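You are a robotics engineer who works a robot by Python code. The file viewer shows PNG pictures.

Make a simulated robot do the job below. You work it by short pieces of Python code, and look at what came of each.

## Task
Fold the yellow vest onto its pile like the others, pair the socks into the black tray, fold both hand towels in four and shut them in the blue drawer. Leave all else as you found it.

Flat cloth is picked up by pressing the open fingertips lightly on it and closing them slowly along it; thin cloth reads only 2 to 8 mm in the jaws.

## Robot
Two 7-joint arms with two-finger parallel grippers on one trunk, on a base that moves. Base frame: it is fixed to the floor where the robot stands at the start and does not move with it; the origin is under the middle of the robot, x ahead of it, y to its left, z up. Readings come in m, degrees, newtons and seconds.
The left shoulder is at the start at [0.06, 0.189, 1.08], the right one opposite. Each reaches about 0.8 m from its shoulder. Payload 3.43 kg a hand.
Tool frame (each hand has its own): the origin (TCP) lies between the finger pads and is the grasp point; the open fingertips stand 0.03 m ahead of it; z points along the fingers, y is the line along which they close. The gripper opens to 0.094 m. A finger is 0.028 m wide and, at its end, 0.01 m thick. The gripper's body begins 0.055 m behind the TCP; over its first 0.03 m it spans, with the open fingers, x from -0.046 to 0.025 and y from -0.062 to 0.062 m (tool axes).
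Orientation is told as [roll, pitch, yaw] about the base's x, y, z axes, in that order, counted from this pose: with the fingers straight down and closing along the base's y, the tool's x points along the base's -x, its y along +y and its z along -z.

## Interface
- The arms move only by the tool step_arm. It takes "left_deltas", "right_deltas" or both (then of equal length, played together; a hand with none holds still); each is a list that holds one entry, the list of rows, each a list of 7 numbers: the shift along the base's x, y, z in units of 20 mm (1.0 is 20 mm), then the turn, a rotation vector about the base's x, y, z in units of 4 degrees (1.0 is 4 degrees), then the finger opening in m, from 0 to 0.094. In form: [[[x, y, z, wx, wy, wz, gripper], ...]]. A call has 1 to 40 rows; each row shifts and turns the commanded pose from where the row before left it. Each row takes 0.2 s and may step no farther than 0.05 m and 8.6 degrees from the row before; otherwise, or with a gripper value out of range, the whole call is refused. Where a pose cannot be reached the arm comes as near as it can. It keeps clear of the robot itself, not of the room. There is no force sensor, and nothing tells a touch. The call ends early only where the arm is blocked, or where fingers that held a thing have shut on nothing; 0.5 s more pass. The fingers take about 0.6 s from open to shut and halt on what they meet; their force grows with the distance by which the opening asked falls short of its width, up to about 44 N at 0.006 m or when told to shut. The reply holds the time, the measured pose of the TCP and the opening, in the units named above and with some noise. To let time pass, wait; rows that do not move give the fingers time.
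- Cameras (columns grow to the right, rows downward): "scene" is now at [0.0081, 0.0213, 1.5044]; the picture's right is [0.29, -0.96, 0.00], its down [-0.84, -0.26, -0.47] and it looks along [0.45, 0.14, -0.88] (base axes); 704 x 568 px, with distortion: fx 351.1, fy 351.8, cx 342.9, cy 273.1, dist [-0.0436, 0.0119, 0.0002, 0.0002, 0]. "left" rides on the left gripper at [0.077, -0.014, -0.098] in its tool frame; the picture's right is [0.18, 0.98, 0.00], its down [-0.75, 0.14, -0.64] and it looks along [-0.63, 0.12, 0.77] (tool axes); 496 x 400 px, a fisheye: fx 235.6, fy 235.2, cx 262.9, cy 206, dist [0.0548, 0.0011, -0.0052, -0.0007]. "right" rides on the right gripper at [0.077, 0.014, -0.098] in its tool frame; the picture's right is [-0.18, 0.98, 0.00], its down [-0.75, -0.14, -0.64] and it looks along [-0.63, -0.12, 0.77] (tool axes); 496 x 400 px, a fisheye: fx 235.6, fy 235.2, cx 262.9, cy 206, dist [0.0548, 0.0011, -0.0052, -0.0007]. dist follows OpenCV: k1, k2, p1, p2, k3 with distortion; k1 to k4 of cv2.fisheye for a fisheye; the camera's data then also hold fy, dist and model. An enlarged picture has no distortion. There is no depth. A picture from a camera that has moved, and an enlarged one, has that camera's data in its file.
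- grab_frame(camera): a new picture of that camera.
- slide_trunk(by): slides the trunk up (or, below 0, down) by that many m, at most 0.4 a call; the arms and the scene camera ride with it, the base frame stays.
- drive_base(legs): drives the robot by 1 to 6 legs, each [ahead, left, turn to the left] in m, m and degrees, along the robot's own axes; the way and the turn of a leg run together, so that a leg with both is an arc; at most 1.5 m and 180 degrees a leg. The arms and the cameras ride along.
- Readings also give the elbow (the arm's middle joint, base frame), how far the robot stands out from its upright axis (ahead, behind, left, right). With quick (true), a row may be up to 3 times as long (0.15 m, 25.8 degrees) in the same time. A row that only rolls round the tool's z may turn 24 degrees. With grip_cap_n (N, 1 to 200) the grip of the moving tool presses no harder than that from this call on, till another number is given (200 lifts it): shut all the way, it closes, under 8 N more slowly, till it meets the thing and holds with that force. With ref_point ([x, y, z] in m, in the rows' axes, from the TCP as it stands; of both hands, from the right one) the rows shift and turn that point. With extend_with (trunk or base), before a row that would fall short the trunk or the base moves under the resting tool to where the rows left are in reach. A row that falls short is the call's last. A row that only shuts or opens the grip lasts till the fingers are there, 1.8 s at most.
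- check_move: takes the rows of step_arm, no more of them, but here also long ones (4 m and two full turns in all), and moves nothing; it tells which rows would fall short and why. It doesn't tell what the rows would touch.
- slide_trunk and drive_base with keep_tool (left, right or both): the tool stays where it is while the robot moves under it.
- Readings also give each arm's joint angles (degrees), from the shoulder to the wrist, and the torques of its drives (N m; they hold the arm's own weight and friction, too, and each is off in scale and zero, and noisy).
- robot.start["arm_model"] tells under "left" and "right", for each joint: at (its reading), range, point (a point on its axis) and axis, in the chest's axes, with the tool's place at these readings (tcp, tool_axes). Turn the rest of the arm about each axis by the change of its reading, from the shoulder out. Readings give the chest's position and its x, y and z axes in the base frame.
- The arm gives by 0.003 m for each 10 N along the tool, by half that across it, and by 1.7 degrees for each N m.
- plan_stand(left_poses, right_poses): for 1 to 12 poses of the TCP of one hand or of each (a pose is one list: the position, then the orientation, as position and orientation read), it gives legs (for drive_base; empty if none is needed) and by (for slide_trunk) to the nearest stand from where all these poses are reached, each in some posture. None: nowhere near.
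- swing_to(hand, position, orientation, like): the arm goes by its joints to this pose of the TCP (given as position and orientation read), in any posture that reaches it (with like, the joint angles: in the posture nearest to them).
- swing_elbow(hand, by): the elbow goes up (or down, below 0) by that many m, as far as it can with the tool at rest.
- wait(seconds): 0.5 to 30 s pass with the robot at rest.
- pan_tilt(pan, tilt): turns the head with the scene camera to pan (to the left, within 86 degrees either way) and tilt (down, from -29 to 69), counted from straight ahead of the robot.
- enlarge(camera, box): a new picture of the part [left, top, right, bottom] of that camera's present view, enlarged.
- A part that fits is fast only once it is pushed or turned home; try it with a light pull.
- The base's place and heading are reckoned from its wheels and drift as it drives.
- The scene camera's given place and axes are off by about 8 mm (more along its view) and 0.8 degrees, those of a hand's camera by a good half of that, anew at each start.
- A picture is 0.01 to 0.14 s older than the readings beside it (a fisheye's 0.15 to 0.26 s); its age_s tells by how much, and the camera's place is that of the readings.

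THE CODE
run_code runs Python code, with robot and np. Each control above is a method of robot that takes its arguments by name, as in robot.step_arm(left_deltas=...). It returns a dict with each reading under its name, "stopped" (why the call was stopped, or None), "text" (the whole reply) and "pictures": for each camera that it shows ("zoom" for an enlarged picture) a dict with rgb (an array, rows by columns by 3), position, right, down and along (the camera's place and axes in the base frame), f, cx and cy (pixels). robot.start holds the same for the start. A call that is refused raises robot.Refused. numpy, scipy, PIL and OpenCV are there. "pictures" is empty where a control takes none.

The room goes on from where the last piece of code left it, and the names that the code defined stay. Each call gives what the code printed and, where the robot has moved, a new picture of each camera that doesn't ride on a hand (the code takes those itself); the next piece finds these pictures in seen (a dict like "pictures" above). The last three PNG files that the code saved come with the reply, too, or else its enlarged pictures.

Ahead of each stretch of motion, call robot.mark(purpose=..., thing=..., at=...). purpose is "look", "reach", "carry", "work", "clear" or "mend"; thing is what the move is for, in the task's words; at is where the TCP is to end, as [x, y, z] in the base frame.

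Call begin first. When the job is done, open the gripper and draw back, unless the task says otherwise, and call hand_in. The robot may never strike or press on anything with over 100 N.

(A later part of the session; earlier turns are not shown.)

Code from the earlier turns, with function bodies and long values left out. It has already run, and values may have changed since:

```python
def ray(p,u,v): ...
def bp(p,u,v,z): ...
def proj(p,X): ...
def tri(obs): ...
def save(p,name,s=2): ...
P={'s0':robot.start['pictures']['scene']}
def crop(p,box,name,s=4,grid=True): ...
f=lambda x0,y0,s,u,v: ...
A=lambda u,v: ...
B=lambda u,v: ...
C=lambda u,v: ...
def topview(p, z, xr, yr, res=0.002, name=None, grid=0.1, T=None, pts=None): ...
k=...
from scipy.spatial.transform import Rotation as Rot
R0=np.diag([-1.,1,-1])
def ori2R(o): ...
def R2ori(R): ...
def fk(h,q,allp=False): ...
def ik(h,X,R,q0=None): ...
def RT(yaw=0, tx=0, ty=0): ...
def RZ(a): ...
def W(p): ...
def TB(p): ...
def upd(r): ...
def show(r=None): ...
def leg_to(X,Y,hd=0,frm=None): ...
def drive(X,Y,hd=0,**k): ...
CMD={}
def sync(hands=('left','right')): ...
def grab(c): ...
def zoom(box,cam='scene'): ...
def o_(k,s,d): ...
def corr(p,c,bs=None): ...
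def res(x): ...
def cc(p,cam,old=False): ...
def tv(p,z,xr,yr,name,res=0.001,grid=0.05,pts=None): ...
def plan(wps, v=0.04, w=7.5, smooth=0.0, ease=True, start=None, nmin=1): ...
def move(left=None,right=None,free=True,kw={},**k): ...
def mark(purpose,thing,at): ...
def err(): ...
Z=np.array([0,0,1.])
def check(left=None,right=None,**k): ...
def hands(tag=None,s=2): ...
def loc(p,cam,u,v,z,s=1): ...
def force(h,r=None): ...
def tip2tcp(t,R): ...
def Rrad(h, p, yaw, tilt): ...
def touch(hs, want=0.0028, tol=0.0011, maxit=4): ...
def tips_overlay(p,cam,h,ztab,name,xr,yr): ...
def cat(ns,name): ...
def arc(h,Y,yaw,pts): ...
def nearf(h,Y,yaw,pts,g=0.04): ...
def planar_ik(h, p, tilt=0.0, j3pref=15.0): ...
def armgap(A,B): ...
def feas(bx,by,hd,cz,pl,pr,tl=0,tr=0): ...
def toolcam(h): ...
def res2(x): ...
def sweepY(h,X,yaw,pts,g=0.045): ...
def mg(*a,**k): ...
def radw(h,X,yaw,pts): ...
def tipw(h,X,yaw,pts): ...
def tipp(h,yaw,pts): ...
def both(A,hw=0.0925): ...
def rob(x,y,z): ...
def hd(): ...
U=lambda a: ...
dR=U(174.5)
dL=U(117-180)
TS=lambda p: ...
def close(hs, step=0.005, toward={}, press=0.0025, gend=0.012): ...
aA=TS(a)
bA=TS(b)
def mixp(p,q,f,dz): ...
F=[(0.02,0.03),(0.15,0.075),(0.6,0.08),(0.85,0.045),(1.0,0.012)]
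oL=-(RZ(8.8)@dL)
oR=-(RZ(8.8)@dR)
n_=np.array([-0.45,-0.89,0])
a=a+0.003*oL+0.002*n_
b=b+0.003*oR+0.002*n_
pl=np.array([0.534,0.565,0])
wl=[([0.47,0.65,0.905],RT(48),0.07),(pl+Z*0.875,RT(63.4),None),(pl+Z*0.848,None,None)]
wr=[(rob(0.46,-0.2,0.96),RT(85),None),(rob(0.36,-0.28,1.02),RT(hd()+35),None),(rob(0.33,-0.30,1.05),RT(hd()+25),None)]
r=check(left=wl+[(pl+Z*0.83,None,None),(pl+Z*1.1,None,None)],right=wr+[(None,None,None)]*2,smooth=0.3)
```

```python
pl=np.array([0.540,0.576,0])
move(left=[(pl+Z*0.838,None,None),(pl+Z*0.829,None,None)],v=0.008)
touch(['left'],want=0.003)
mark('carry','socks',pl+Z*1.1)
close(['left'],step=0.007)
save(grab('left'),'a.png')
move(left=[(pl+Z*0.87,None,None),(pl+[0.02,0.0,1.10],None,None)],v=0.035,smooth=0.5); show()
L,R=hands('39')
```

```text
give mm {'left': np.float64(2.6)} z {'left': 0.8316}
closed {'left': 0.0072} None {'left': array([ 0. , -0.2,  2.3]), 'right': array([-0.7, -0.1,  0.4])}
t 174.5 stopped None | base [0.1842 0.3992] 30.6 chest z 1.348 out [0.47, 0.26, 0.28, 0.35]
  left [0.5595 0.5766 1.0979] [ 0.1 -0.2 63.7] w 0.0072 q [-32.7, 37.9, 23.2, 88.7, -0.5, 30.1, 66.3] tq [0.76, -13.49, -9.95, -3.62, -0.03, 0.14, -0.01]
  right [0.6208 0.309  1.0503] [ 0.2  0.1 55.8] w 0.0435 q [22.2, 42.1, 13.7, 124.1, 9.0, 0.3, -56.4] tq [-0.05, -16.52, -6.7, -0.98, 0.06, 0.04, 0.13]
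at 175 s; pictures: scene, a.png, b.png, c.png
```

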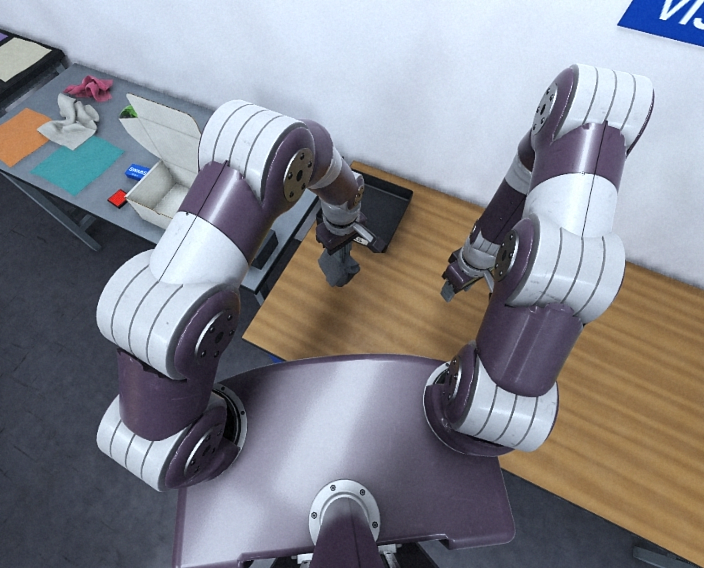

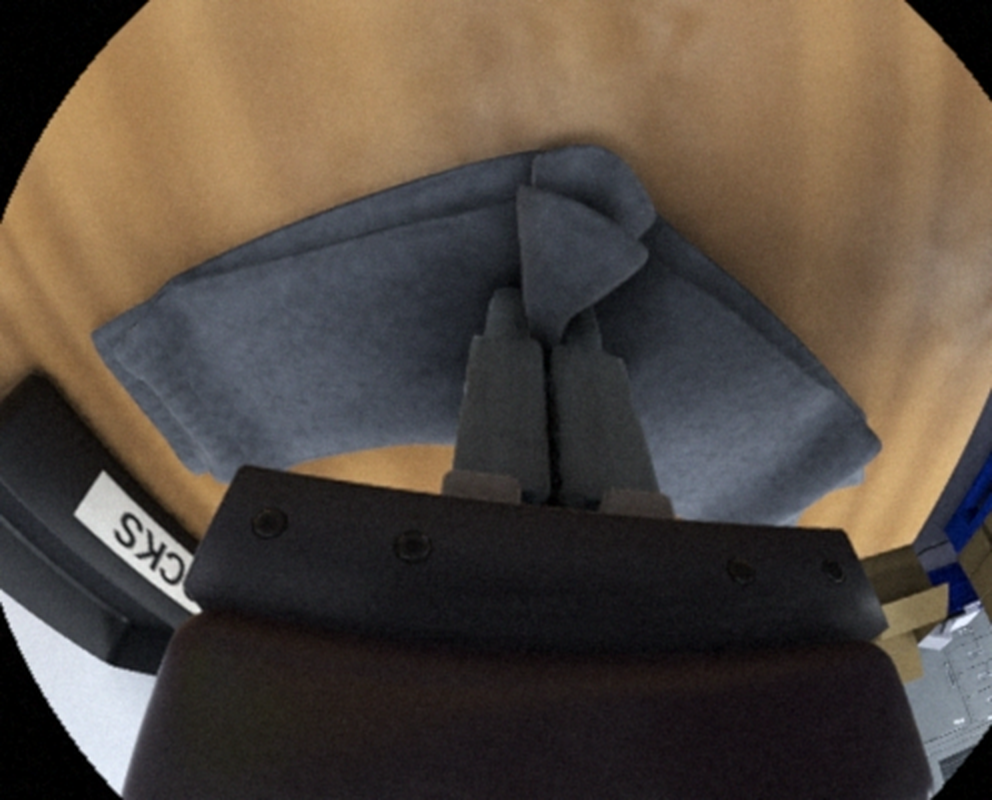

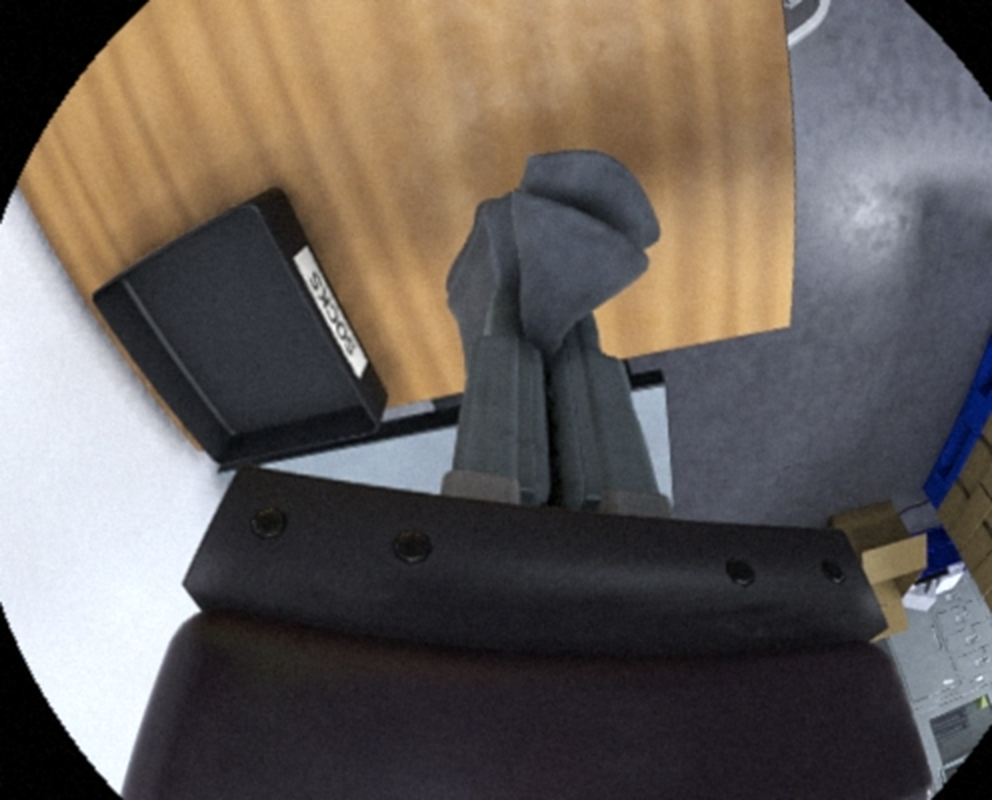

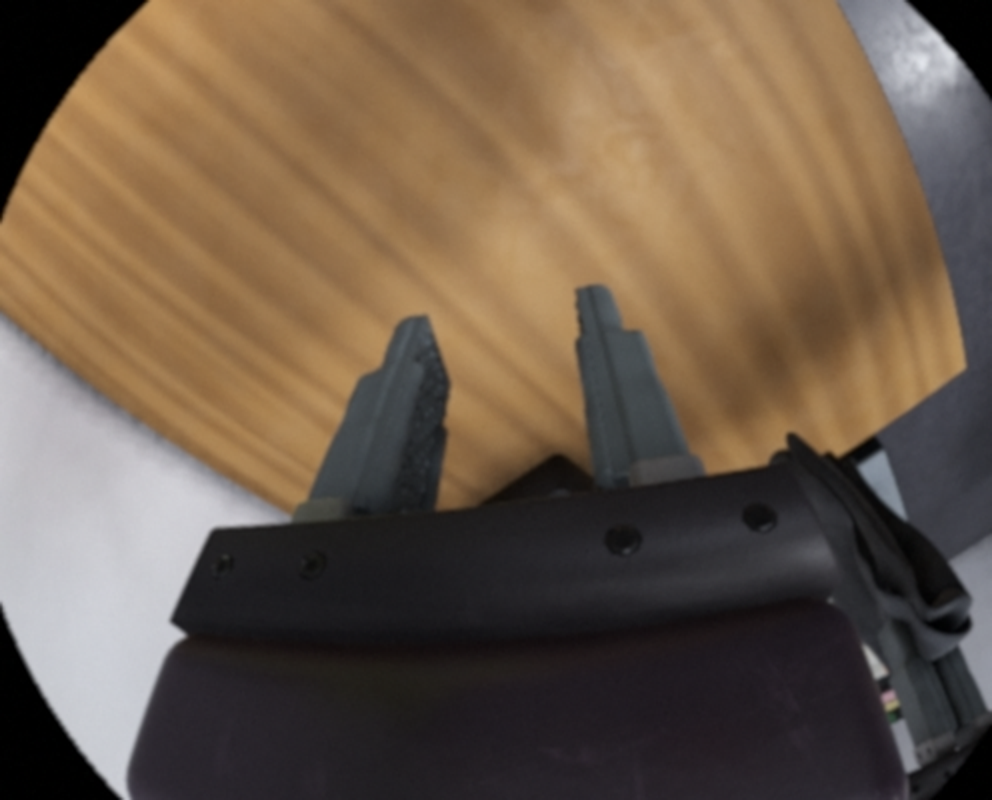

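```python
save(zoom([305,225,385,300]),'a.png',1.2)
mark('carry','socks',[0.84,0.655,0.85])
r=drive(0.305,0.42,0); show()
w1=tipp('left',60,[(0.80,0.52,1.075,8)])+tipp('left',90,[(0.96,0.645,1.05,24),(0.985,0.65,1.0,26)])
w2=tipp('left',90,[(0.98,0.65,0.97,25),(0.92,0.65,0.905,15),(0.86,0.65,0.845,6),(0.842,0.65,0.822,3)])
r=check(left=w1+w2,smooth=0.3)
if 'every row' in r['text']:
    move(left=w1,smooth=0.6,v=0.035); show()
    L=grab('left'); save(L,'b.png'); tv(cc(L,'left'),0.804,(0.7,1.1),(0.45,0.85),'c.png',res=0.0006)
```

```text
t 177.7 stopped None | base [0.3009 0.4193] -0.5 chest z 1.3481 out [0.47, 0.26, 0.28, 0.35]
  left [0.719  0.376  1.0973] [ 0.2 -0.1 32.3] w 0.0069 q [-32.7, 37.9, 23.2, 88.7, -0.4, 30.2, 66.0] tq [-0.07, -14.12, -9.53, -3.15, -0.06, 0.02, 0.01]
  right [0.6339 0.1153 1.0497] [ 0.3  0.1 24.7] w 0.0435 q [22.1, 42.2, 13.7, 124.0, 9.0, 0.3, -56.4] tq [0.27, -17.08, -6.83, -0.75, 0.1, -0.02, 0.03]
18 rows: every row is in reach
t 181.1 stopped None | base [0.3009 0.4193] -0.5 chest z 1.348 out [0.7, 0.26, 0.28, 0.35]
  left [0.9709 0.6505 1.0272] [-26.1  -1.8  90.4] w 0.0069 q [4.7, 67.8, 15.7, 54.9, 0.2, 15.3, 85.6] tq [0.21, -17.58, -11.22, -4.79, 0.03, -0.6, 0.18]
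  right [0.6334 0.1161 1.0503] [ 0.2  0.1 24.7] w 0.0435 q [22.2, 41.8, 14.2, 123.9, 9.0, 0.3, -56.6] tq [-0.3, -15.77, -7.31, -1.18, 0.06, 0.18, 0.13]
at 181 s; pictures: scene, a.png, b.png, c.png
```

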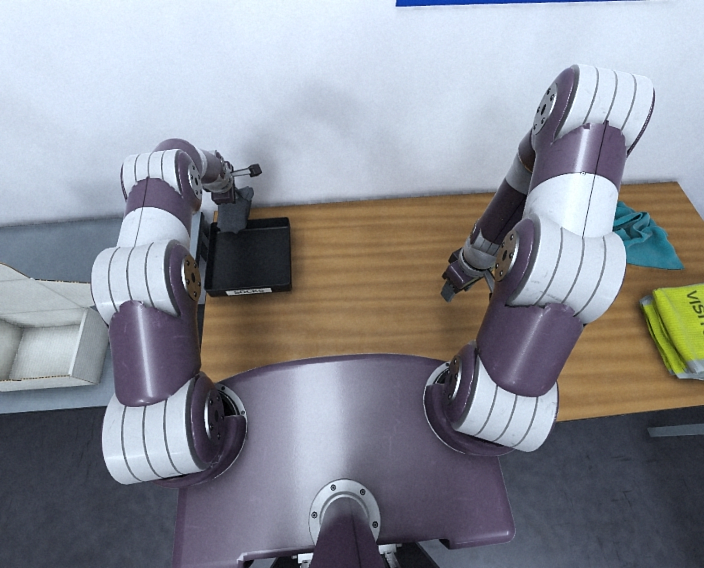

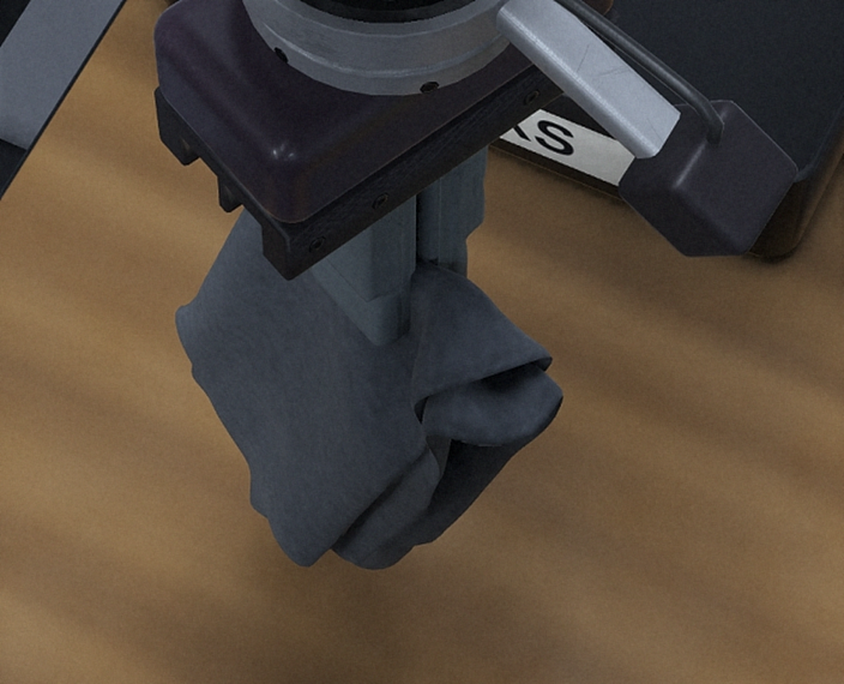

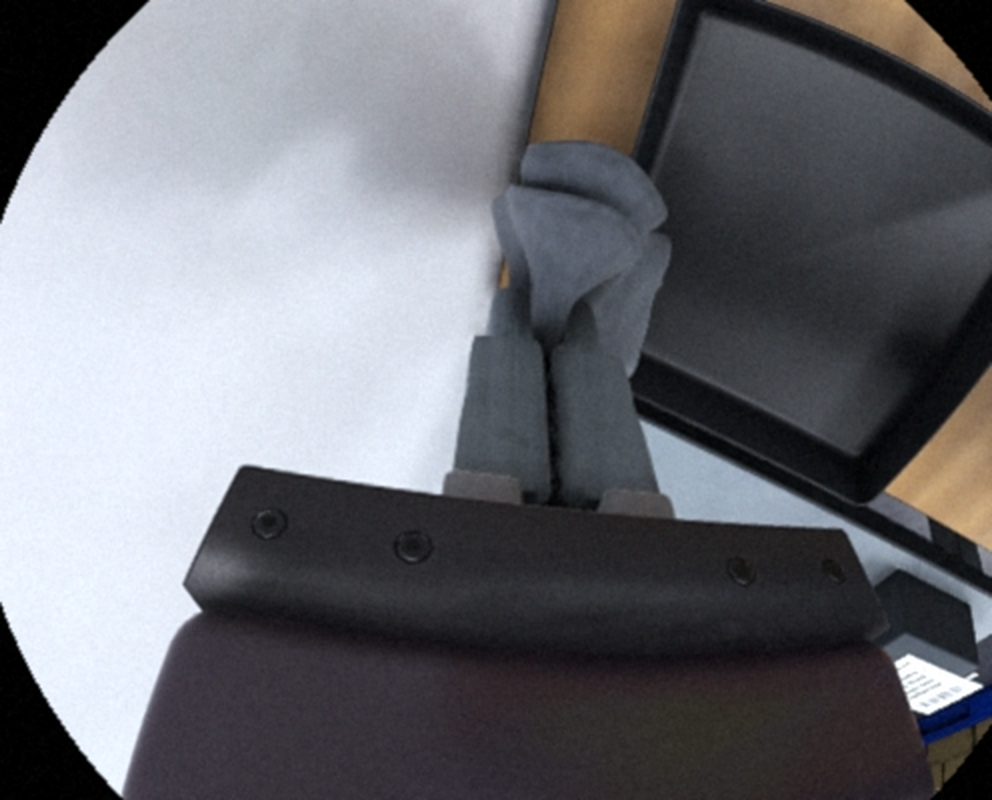

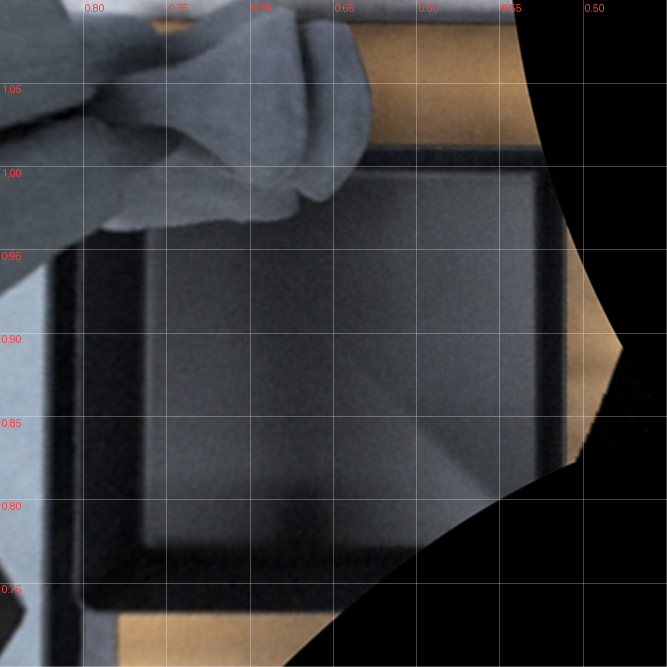

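```python
P['z40']=zoom([190,160,310,305]); save(P['z40'],'a.png',1.6)
tv(cc(P['z40'],'scene'),0.804,(0.7,1.15),(0.45,0.85),'b.png',res=0.0006)
```

```text
at 182 s; pictures: a.png, b.png
```

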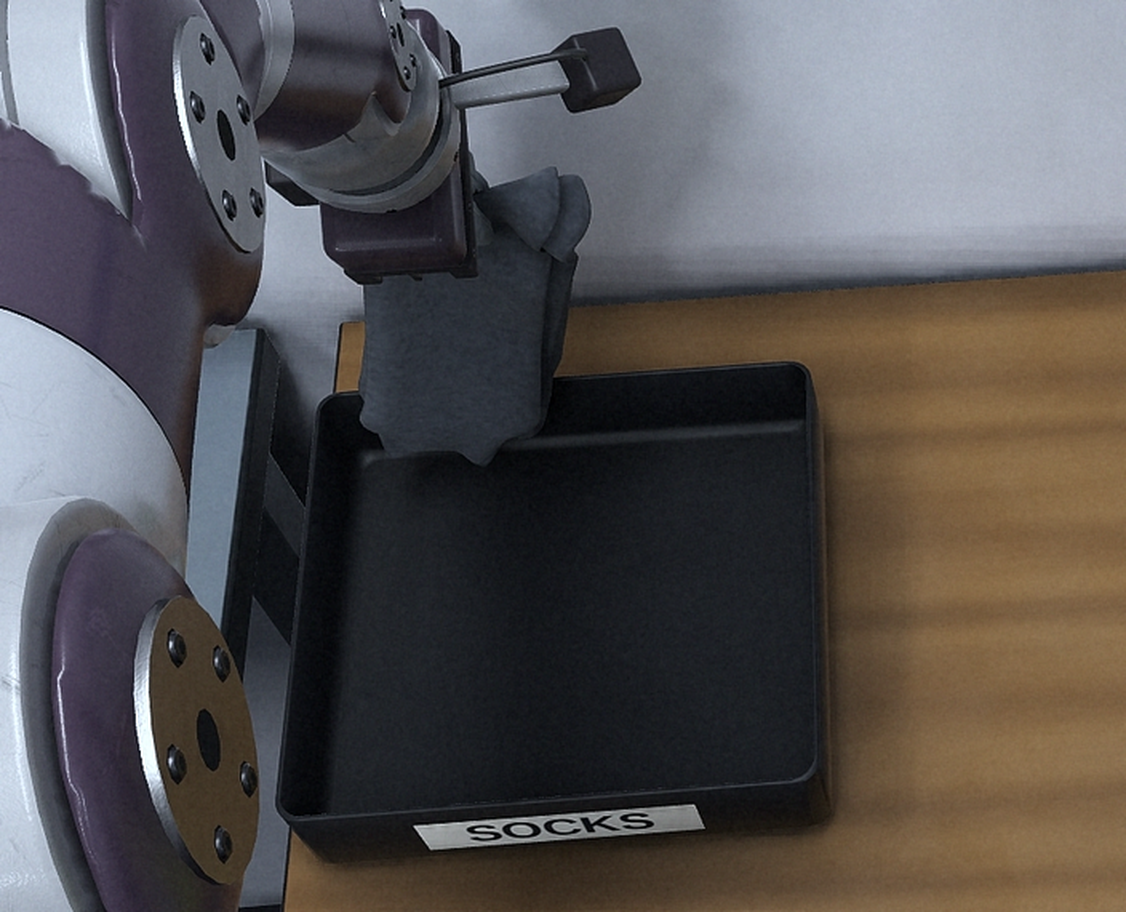

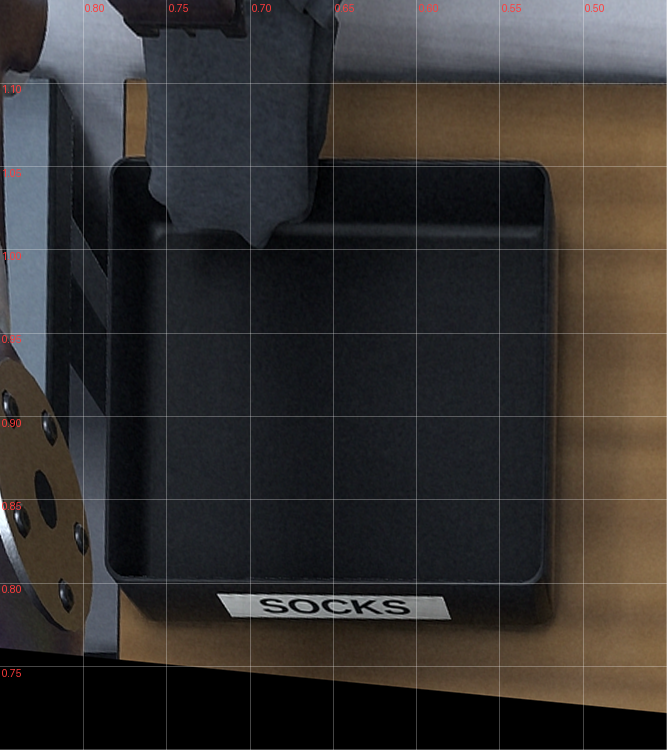

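```python
w2=tipp('left',90,[(0.983,0.625,0.995,26),(0.975,0.62,0.965,25),(0.92,0.62,0.905,15),(0.865,0.62,0.848,6),(0.846,0.62,0.822,3)])
move(left=w2,smooth=0.4,v=0.02); show()
save(grab('left'),'b.png')
mark('clear','socks',[0.83,0.62,0.97])
a=CMD['left'][0].copy()
move(left=[(a+[-0.002,0,0.002],None,0.02),(a+[-0.008,0,0.008],None,0.035)],nmin=3,free=False)
move(left=[(a+[-0.016,0,0.03],None,None),(a+[-0.02,0,0.09],None,None),([0.72,0.70,1.02],RT(60),None)],smooth=0.5)
save(grab('left'),'c.png'); save(zoom([190,190,310,305]),'a.png',1.6)
```

```text
t 184.8 stopped None | base [0.3009 0.4193] -0.5 chest z 1.348 out [0.59, 0.26, 0.26, 0.35]
  left [0.8452 0.6195 0.8514] [-3.  -0.1 90. ] w 0.0069 q [2.1, 89.6, 15.0, 46.0, 0.0, 26.4, 88.4] tq [0.4, -16.14, -9.17, -3.58, 0.11, -0.05, 0.06]
  right [0.6335 0.1161 1.0502] [ 0.2  0.1 24.7] w 0.0435 q [22.2, 41.9, 14.1, 123.8, 9.0, 0.3, -56.5] tq [0.19, -15.8, -7.06, -1.06, 0.06, 0.13, 0.16]
at 188 s; pictures: scene, b.png, c.png, a.png
```

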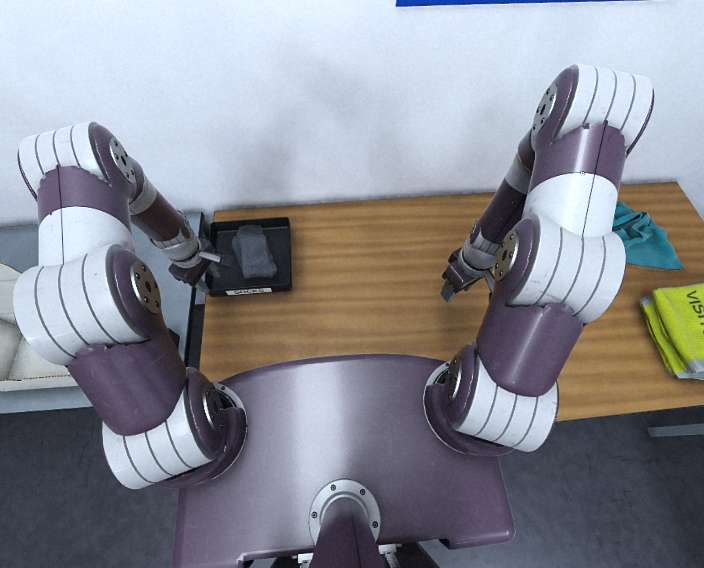

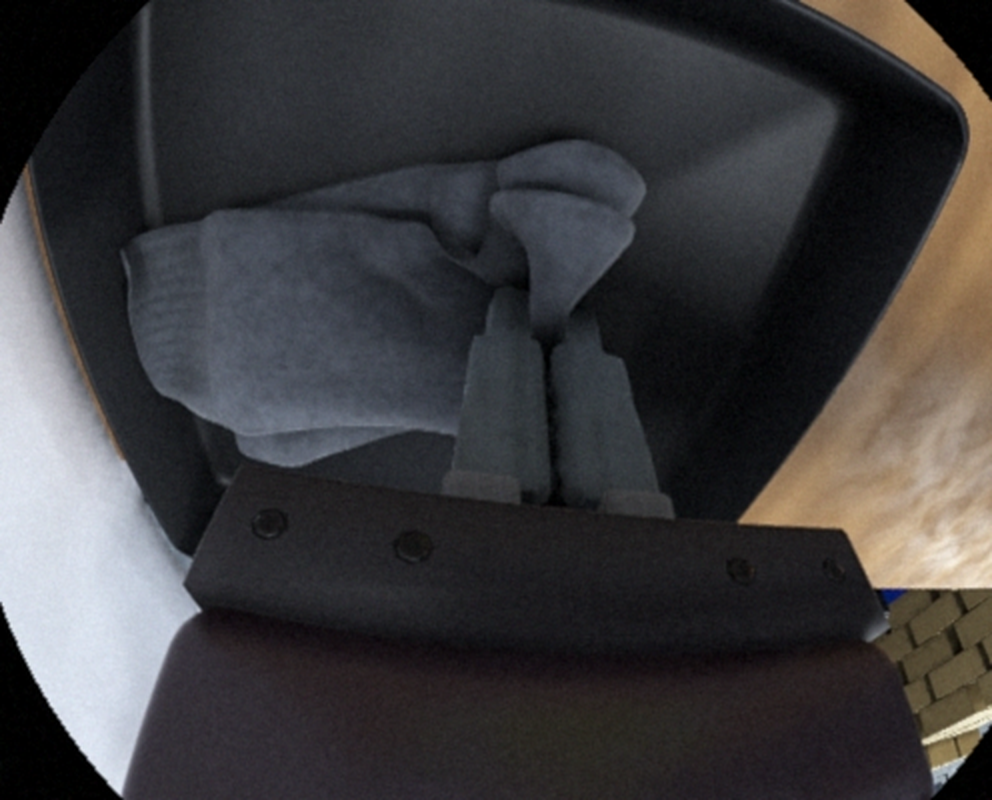

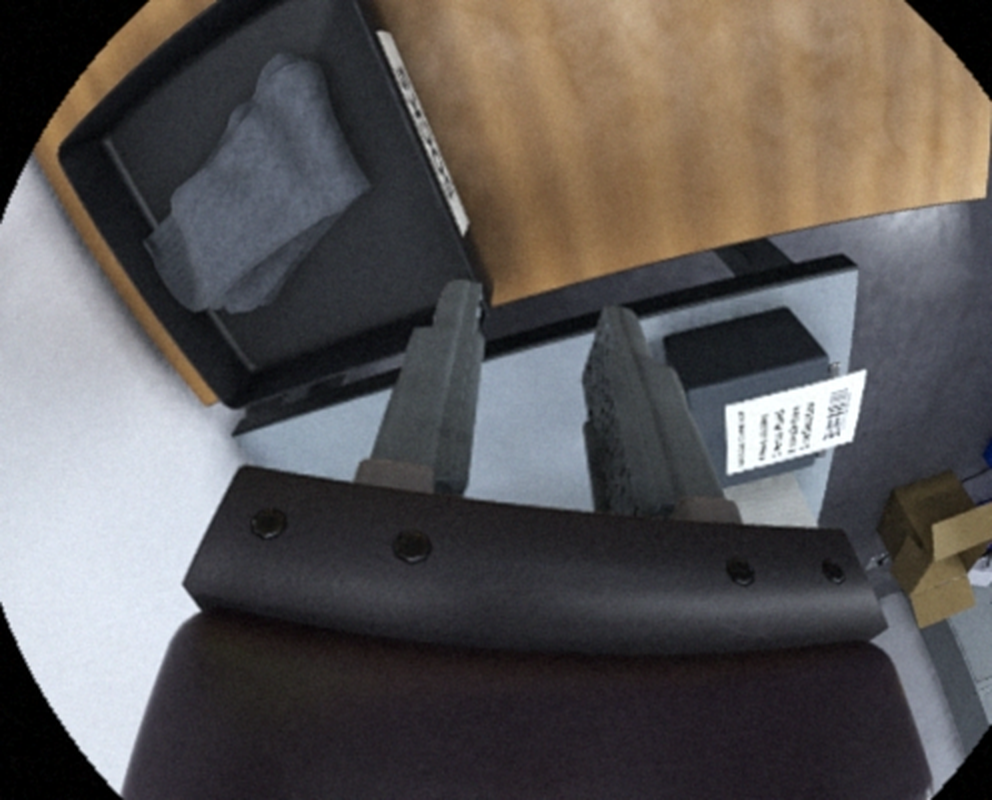

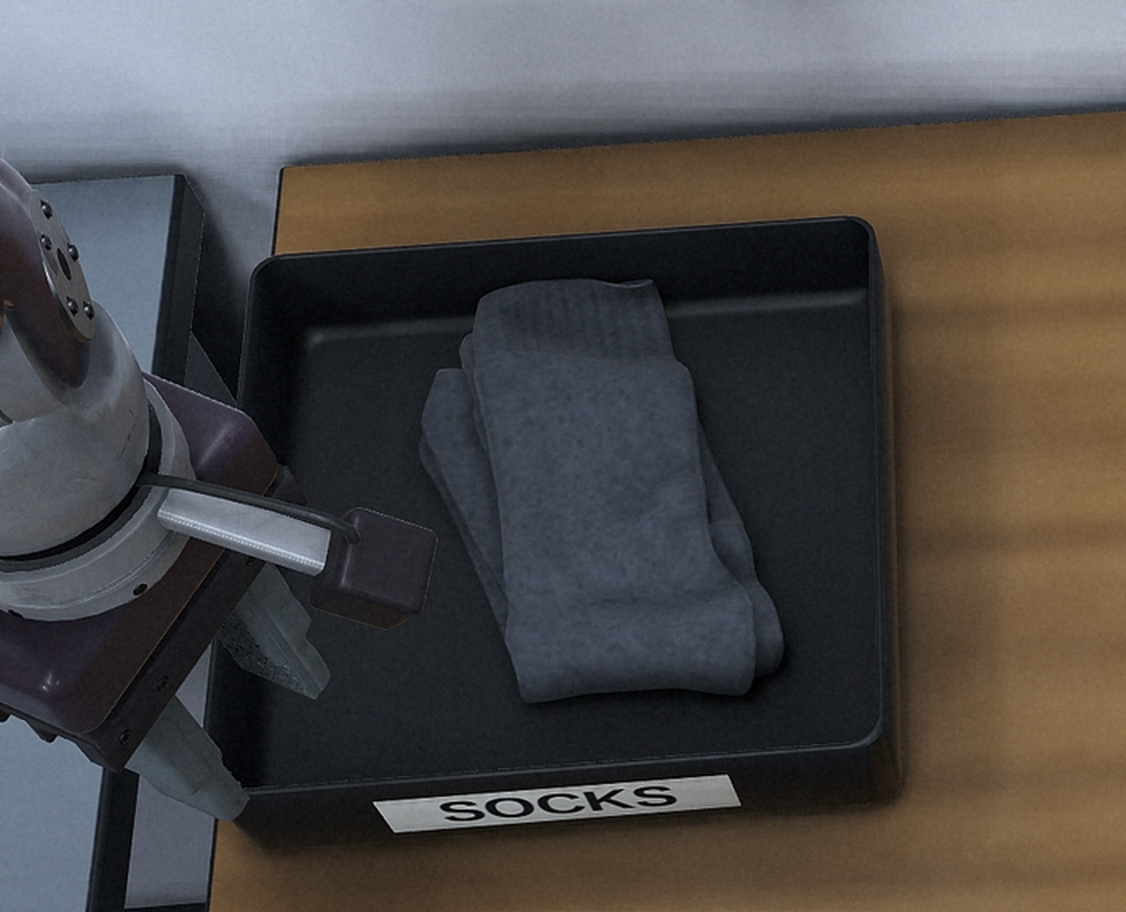

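```python
for n,uv in dict(pallet=(37,345),pallet2=(0,432),box=(130,317),box2=(73,333)).items(): print(n,loc(P['s2'],'scene',*uv,0.0))
for cz in [1.10,1.15,1.2]:
  for t in [60,75]:
    print(cz,t,[None if (k:=planar_ik('left',[x,0.189,0.685-cz],t)) is None else tuple(int(v) for v in k[1]) for x in (0.68,0.62,0.5,0.4,0.33)])
```

```text
pallet [-0.979   2.5085  0.    ]
pallet2 [-1.0203  1.8121  0.    ]
box [-0.423   2.5592  0.    ]
box2 [-0.778   2.5413  0.    ]
1.1 60 [(90, 16, 49, -36), (85, 16, 70, -51), (83, 16, 97, -76), (90, 16, 111, -97), (98, 16, 118, -112)]
1.1 75 [(99, 16, 41, -51), (93, 16, 63, -68), (93, 16, 89, -93), (100, 16, 102, -113), (80, 68, 69, -112)]
1.15 60 [(104, 16, 28, -28), (95, 16, 56, -48), (92, 16, 85, -74), (98, 16, 100, -94), (105, 16, 106, -107)]
1.15 75 [(123, 4, 16, -39), (105, 16, 45, -62), (102, 16, 76, -89), (108, 16, 89, -108), (99, 48, 71, -113)]
1.2 60 [None, (108, 16, 36, -41), (102, 16, 72, -70), (106, 16, 87, -89), (112, 16, 93, -102)]
1.2 75 [None, (127, 8, 18, -49), (113, 16, 59, -83), (116, 16, 74, -102), (122, 16, 79, -113)]
at 188 s; pictures: none, as the robot has not moved
```

```python
mark('reach','blue drawer',[0.28,0.43,0.69])
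r=drive(-0.34,0.24,0)
r=upd(robot.slide_trunk(by=-0.185)); sync(); show()
P['s41']=grab('scene'); P['l41']=grab('left'); save(P['l41'],'b.png')
```

```text
t 194.7 stopped None | base [-0.335   0.2319] -0.3 chest z 1.1648 out [0.47, 0.26, 0.34, 0.35]
  left [0.0801 0.5137 0.8368] [ 0.3  0.  60.5] w 0.0348 q [15.2, 40.2, 34.1, 91.4, -0.7, 14.4, 46.3] tq [0.29, -12.38, -8.71, -2.35, 0.0, 0.09, 0.06]
  right [-0.0036 -0.0707  0.866 ] [ 0.2  0.1 25. ] w 0.0435 q [22.2, 41.5, 15.2, 123.0, 7.0, 0.5, -54.6] tq [0.04, -15.69, -6.74, -1.19, 0.07, 0.01, 0.1]
at 195 s; pictures: scene, b.png
```

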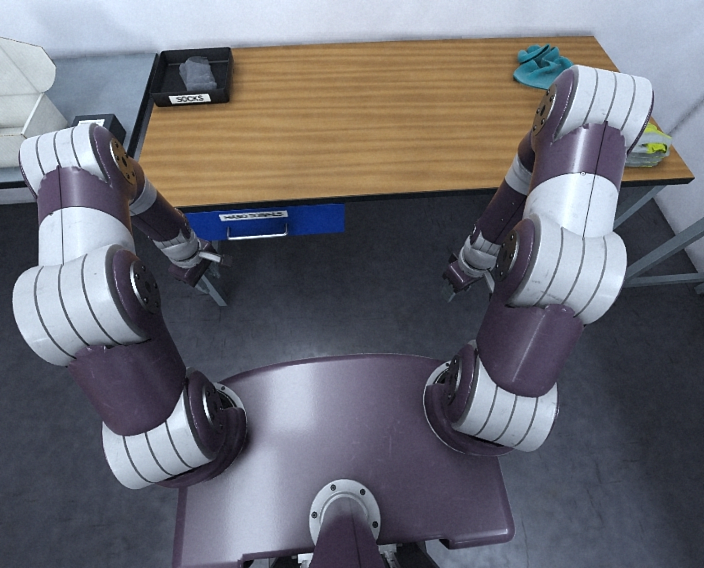

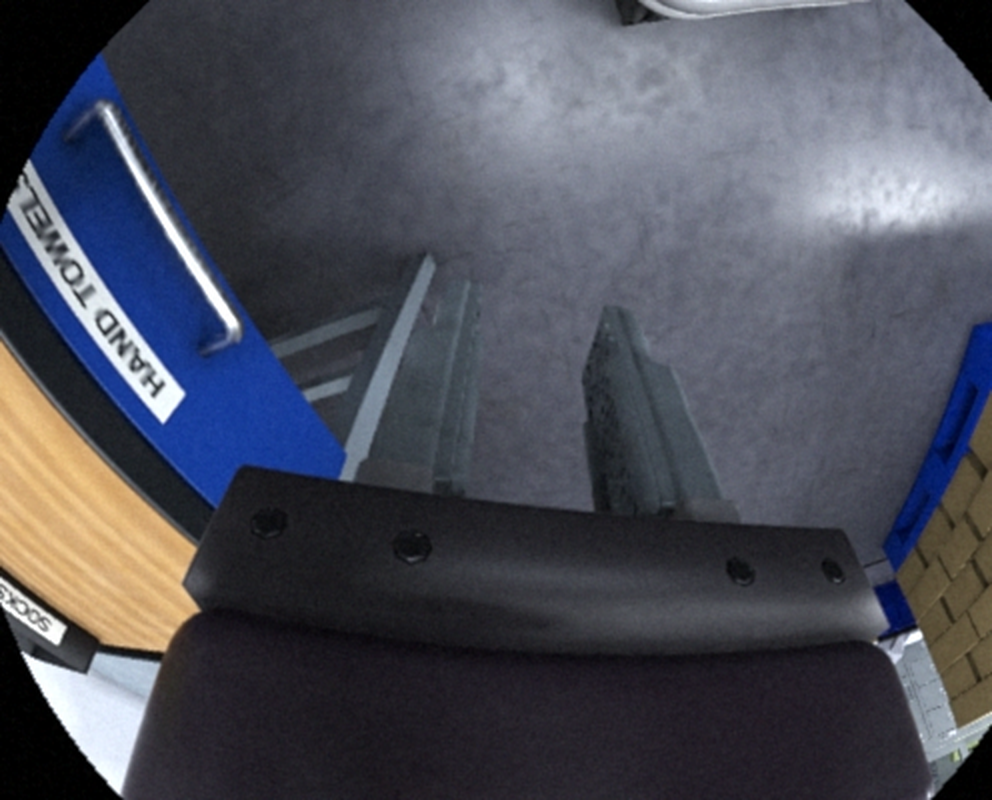

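```python
P['z41']=zoom([180,185,360,260]); save(P['z41'],'a.png',1.7)
S=cc(P['s41'],'scene');Lc=cc(P['l41'],'left')
for a_,b_ in [((228.5,237.5),(236,334)),((286,234),(104,107))]:
    X_,e=tri([(S,*a_),(Lc,b_[0]/2,b_[1]/2)]); print(TB(X_),e)
print('edge',loc(P['s41'],'scene',260,200.5,0.80),loc(P['s41'],'scene',692,178,0.80))
```

```text
[0.3486 0.5388 0.6204] [np.float64(0.002887006468068038), np.float64(0.002887006468068063)]
[0.3149 0.3409 0.6554] [np.float64(0.00467005252426006), np.float64(0.00467005252425995)]
edge [0.3423 0.3967 0.8   ] [ 0.3214 -0.9248  0.8   ]
at 195 s; pictures: a.png
```

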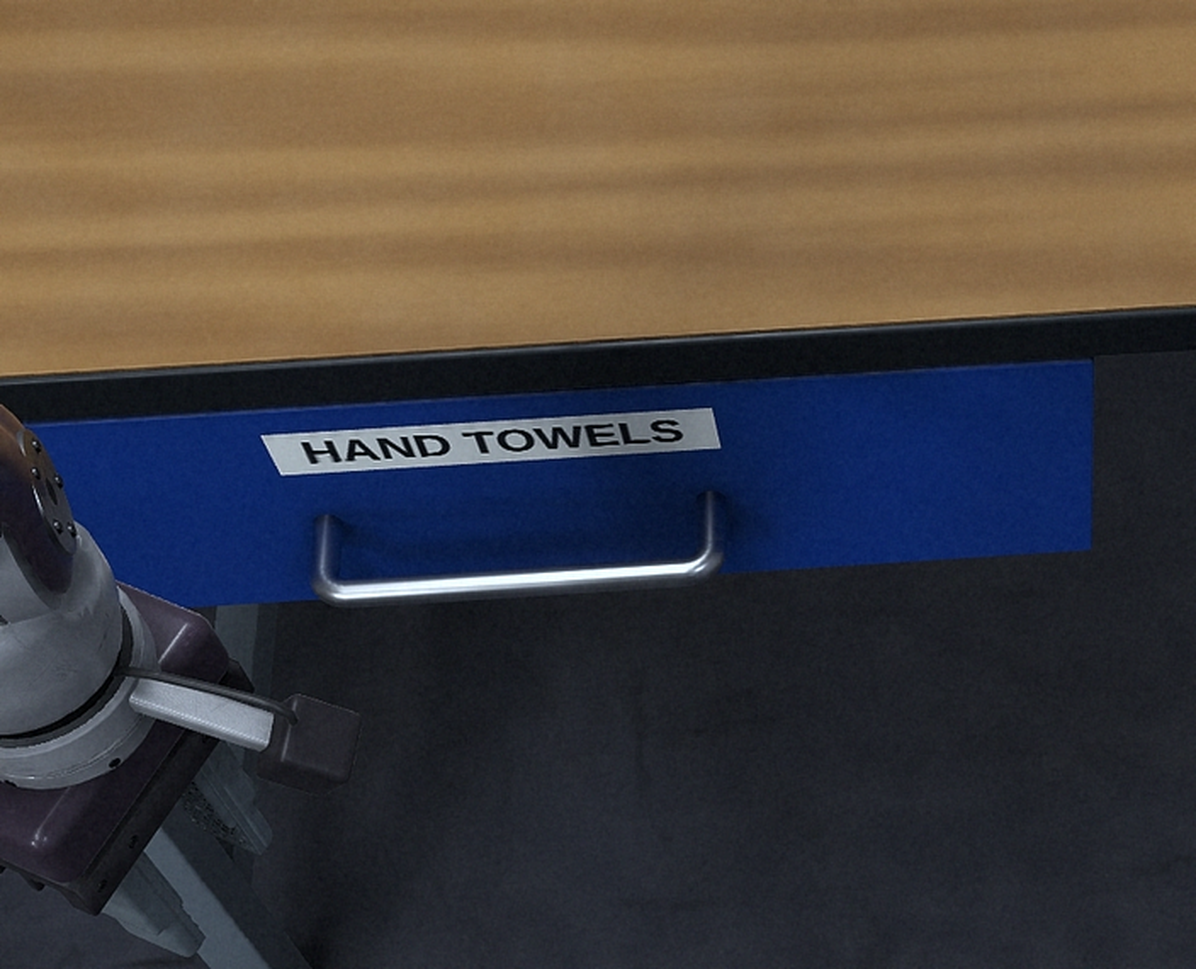

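```python
Zc=cc(P['z41'],'scene')
def onX(p,u,v,X):
    o=TB(p['position']); d=TB(ray(p,u,v)); return o+d*(X-o[0])/d[0]
for X in (0.342,0.35):
    f1=onX(Zc,327/1.7,520/1.7,X); f2=onX(Zc,710/1.7,497/1.7,X); zz=(f1[2]+f2[2])/2
    print(X,f1,f2,TB(bp(Zc,520/1.7,582/1.7,zz)),'front',onX(Zc,1091/1.7,360/1.7,X),onX(Zc,1091/1.7,549/1.7,X))
Rh=Rrad('left',[0.3,0.43],90,58)
bar=np.array([0.298,0.43,0.684]); g0=bar-0.008*Rh[:,2]
pre=g0-0.07*Rh[:,2]
w=[(pre-0.03*Rh[:,2]+[0,0.01,0],Rrad('left',[0.3,0.43],87,52),0.04),(pre,Rh,0.04)]
r=check(left=w+[(g0,None,None),(g0-[0.30,0,0],None,None)],smooth=0.2)
if 'every row' in r['text']:
    move(left=w,smooth=0.5); show(); L=grab('left'); P['l42']=L; save(L,'b.png')
```

```text
0.342 [0.342  0.5183 0.6825] [0.342  0.3386 0.6784] [0.3001 0.4276 0.6805] front [0.342  0.1565 0.7609] [0.342  0.1548 0.61  ]
0.35 [0.35   0.5218 0.6715] [0.35   0.3399 0.6674] [0.3076 0.43   0.6695] front [0.35   0.1556 0.7509] [0.35   0.1539 0.5981]
20 rows: left hand would fall short: row 8, 9, 15, 17, 18, 19, 20 (row 8: joint 3, 5 at its end (1 is at the shoulder); short by 0.011 m and 4.0 degrees; another posture of the arm reaches the last pose; with extend_with the robot looks for a place from which the rows are in reach)
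    left at [0.1943 0.4457 0.7504]
at 195 s; pictures: scene
```

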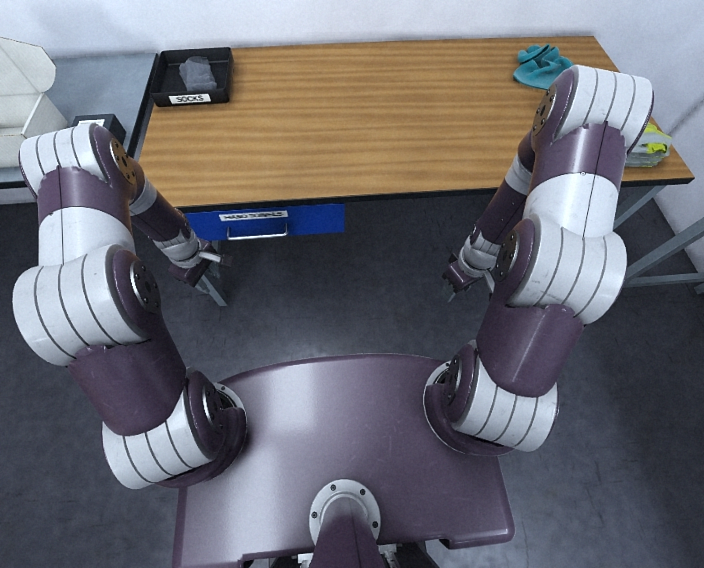

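```python
def yawtilt(h,p,R_):
    z=R_[:,2]; ax=np.cross([0,0,-1.],z); s=np.linalg.norm(ax); ang=np.arctan2(s,-z[2])
    Rt=Rot.from_rotvec(ax/s*ang).as_matrix() if s>1e-9 else np.eye(3)
    Y=Rt.T@R_@R0.T; yaw=np.degrees(np.arctan2(Y[1,0],Y[0,0]))
    d=Rrad(h,p,0,10)[:,2]; sg=np.sign(d[0]*z[0]+d[1]*z[1]) or 1
    return yaw,np.degrees(ang)*sg
def rad(h,wps,start=None,n=6):
    # wps: (tcp, yaw, radial tilt, g); returns dense waypoints whose tilt stays in the arm's plane
    if start is None:
        p0,R_,g0=CMD[h]; y0,t0=yawtilt(h,p0,R_); y0+=360*round((wps[0][1]-y0)/360)
    else: p0,y0,t0,g0=start
    out=[]
    for p,y,t,g in wps:
        p=np.array(p,float); g=g0 if g is None else g
        for f in np.linspace(0,1,n+1)[1:]:
            q=p0+(p-p0)*f; out.append((q,Rrad(h,q,y0+(y-y0)*f,t0+(t-t0)*f),g0+(g-g0)*f))
        p0,y0,t0,g0=p,y,t,g
    return out
bar=np.array([0.300,0.428,0.681]); Rh=Rrad('left',bar,90,58); g0=bar-0.008*Rh[:,2]; pre=g0-0.065*Rh[:,2]
sync()
w=rad('left',[(pre-0.04*Rh[:,2]+[0,0.005,0],87,50,0.04),(pre,90,58,0.04)])
r=check(left=w+[(g0,None,None),(g0-[0.30,0,0],None,None)])
if 'every row' in r['text']:
    move(left=w); show(); L=grab('left'); P['l42']=L; save(L,'b.png')
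```

```text
20 rows: every row is in reach
t 197.3 stopped None | base [-0.3349  0.232 ] -0.3 chest z 1.163 out [0.62, 0.26, 0.26, 0.35]
  left [0.238  0.4273 0.7187] [-57.9  -0.6  90.4] w 0.0408 q [1.4, 68.8, 71.2, 22.8, -0.5, -40.9, 89.5] tq [0.69, -13.81, -6.66, -3.51, -0.02, -0.87, 0.12]
  right [-0.004  -0.0704  0.8655] [ 0.1  0.2 25. ] w 0.0435 q [22.1, 44.3, 9.8, 126.3, 7.1, -0.3, -54.5] tq [0.03, -16.06, -6.85, -0.92, 0.08, 0.14, 0.11]
at 197 s; pictures: scene, b.png
```

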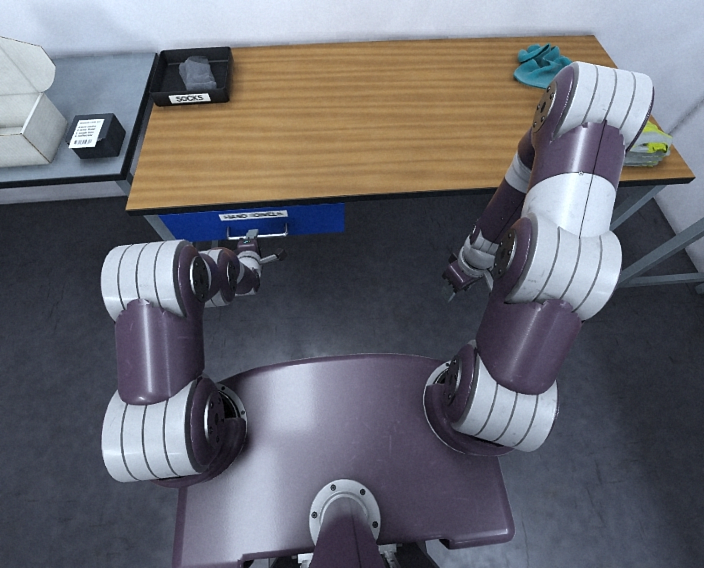

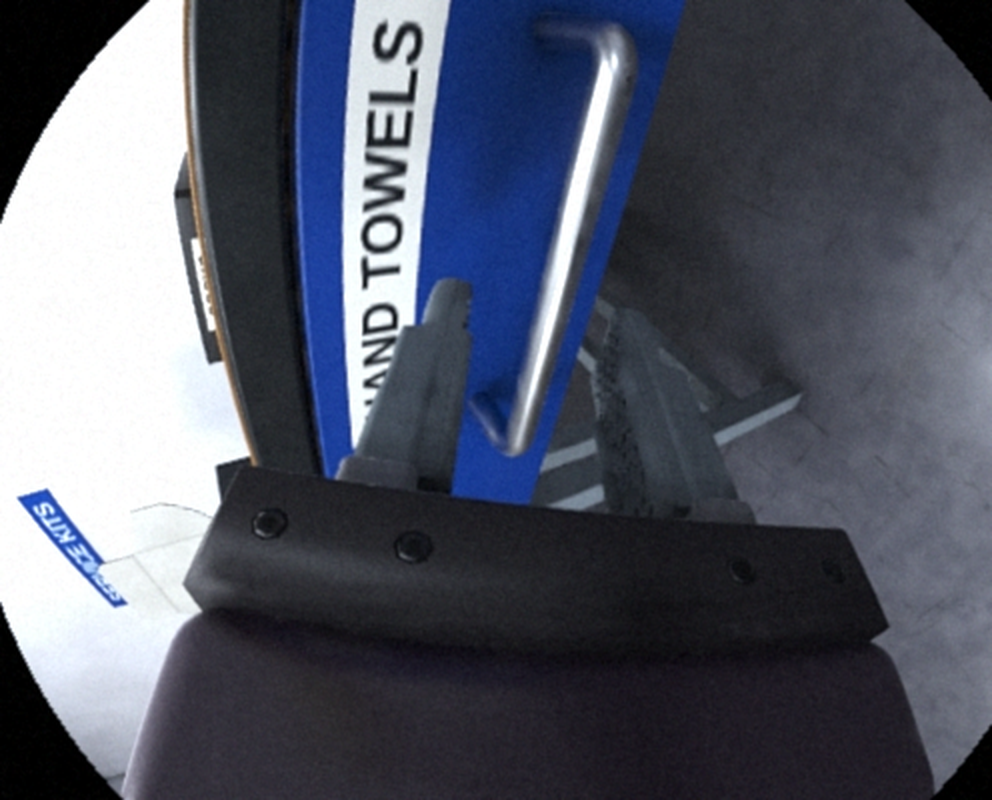

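```python
Lc=cc(L,'left')
# bar as a line along Y: intersect the two cameras' planes
def plane(p,a,b):
    n=np.cross(TB(ray(p,*a)),TB(ray(p,*b))); return n/np.linalg.norm(n),TB(p['position'])
n1,o1=plane(Lc,(612/2,80/2),(522/2,420/2)); n2,o2=plane(Zc,(360/1.7,592/1.7),(680/1.7,571/1.7))
A_=np.array([[n1[0],n1[2]],[n2[0],n2[2]]]); b_=np.array([n1@o1-n1[1]*0.428,n2@o2-n2[1]*0.428]); print(np.linalg.solve(A_,b_),n1,n2)
for X in (0.295,0.30,0.305,0.31): print(X,onX(Lc,616/2,45/2,X),onX(Lc,510/2,448/2,X))
for X in (0.335,0.342,0.35): print(X,onX(Lc,538/2,30/2,X),onX(Lc,478/2,402/2,X))
```

```text
[0.3249 0.6443] [ 0.6671 -0.0058  0.7449] [-0.8278  0.0095 -0.5609]
0.295 [0.295  0.3444 0.6726] [0.295  0.525  0.6749]
0.3 [0.3    0.3439 0.6682] [0.3    0.5317 0.6706]
0.305 [0.305  0.3435 0.6638] [0.305  0.5385 0.6663]
0.31 [0.31   0.3431 0.6594] [0.31   0.5452 0.662 ]
0.335 [0.335  0.3433 0.6761] [0.335  0.5285 0.6715]
0.342 [0.342  0.3428 0.6716] [0.342  0.5358 0.6668]
0.35 [0.35   0.3423 0.6664] [0.35   0.5442 0.6614]
at 197 s; pictures: none, as the robot has not moved
```

```python
bar=np.array([0.296,0.430,0.675]); g0=bar-0.012*Rh[:,2]
mark('reach','blue drawer',g0)
move(left=[(g0-0.03*Rh[:,2],None,0.04),(g0,None,None)],v=0.015,smooth=0.3)
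save(grab('left'),'a.png'); print(err())
r=upd(robot.step_arm(left_deltas=[[[0,0,0,0,0,0,0.0]]])); CMD['left'][2]=0.0
show(); print(err()); save(grab('left'),'b.png')
```

```text
{'left': array([ 0.4, -0.7,  0. ]), 'right': array([-0.5,  0.3, -0.5])}
t 199.9 stopped None | base [-0.335   0.2319] -0.3 chest z 1.161 out [0.66, 0.26, 0.26, 0.35]
  left [0.2826 0.4292 0.6797] [-57.6  -0.6  90.2] w 0.0138 q [1.6, 89.1, 49.2, 17.1, -1.0, -33.2, 89.8] tq [-0.08, -17.7, -11.34, -6.76, 0.18, -1.72, 0.07]
  right [-0.0038 -0.0702  0.8654] [ 0.2  0.2 25. ] w 0.0435 q [22.1, 43.9, 9.8, 126.4, 7.1, 0.0, -54.5] tq [0.28, -16.61, -6.64, -0.84, 0.06, 0.05, 0.11]
{'left': array([-3.2, -0.7, -1.7]), 'right': array([-0.2,  0.5, -0.6])}
at 200 s; pictures: scene, a.png, b.png
```

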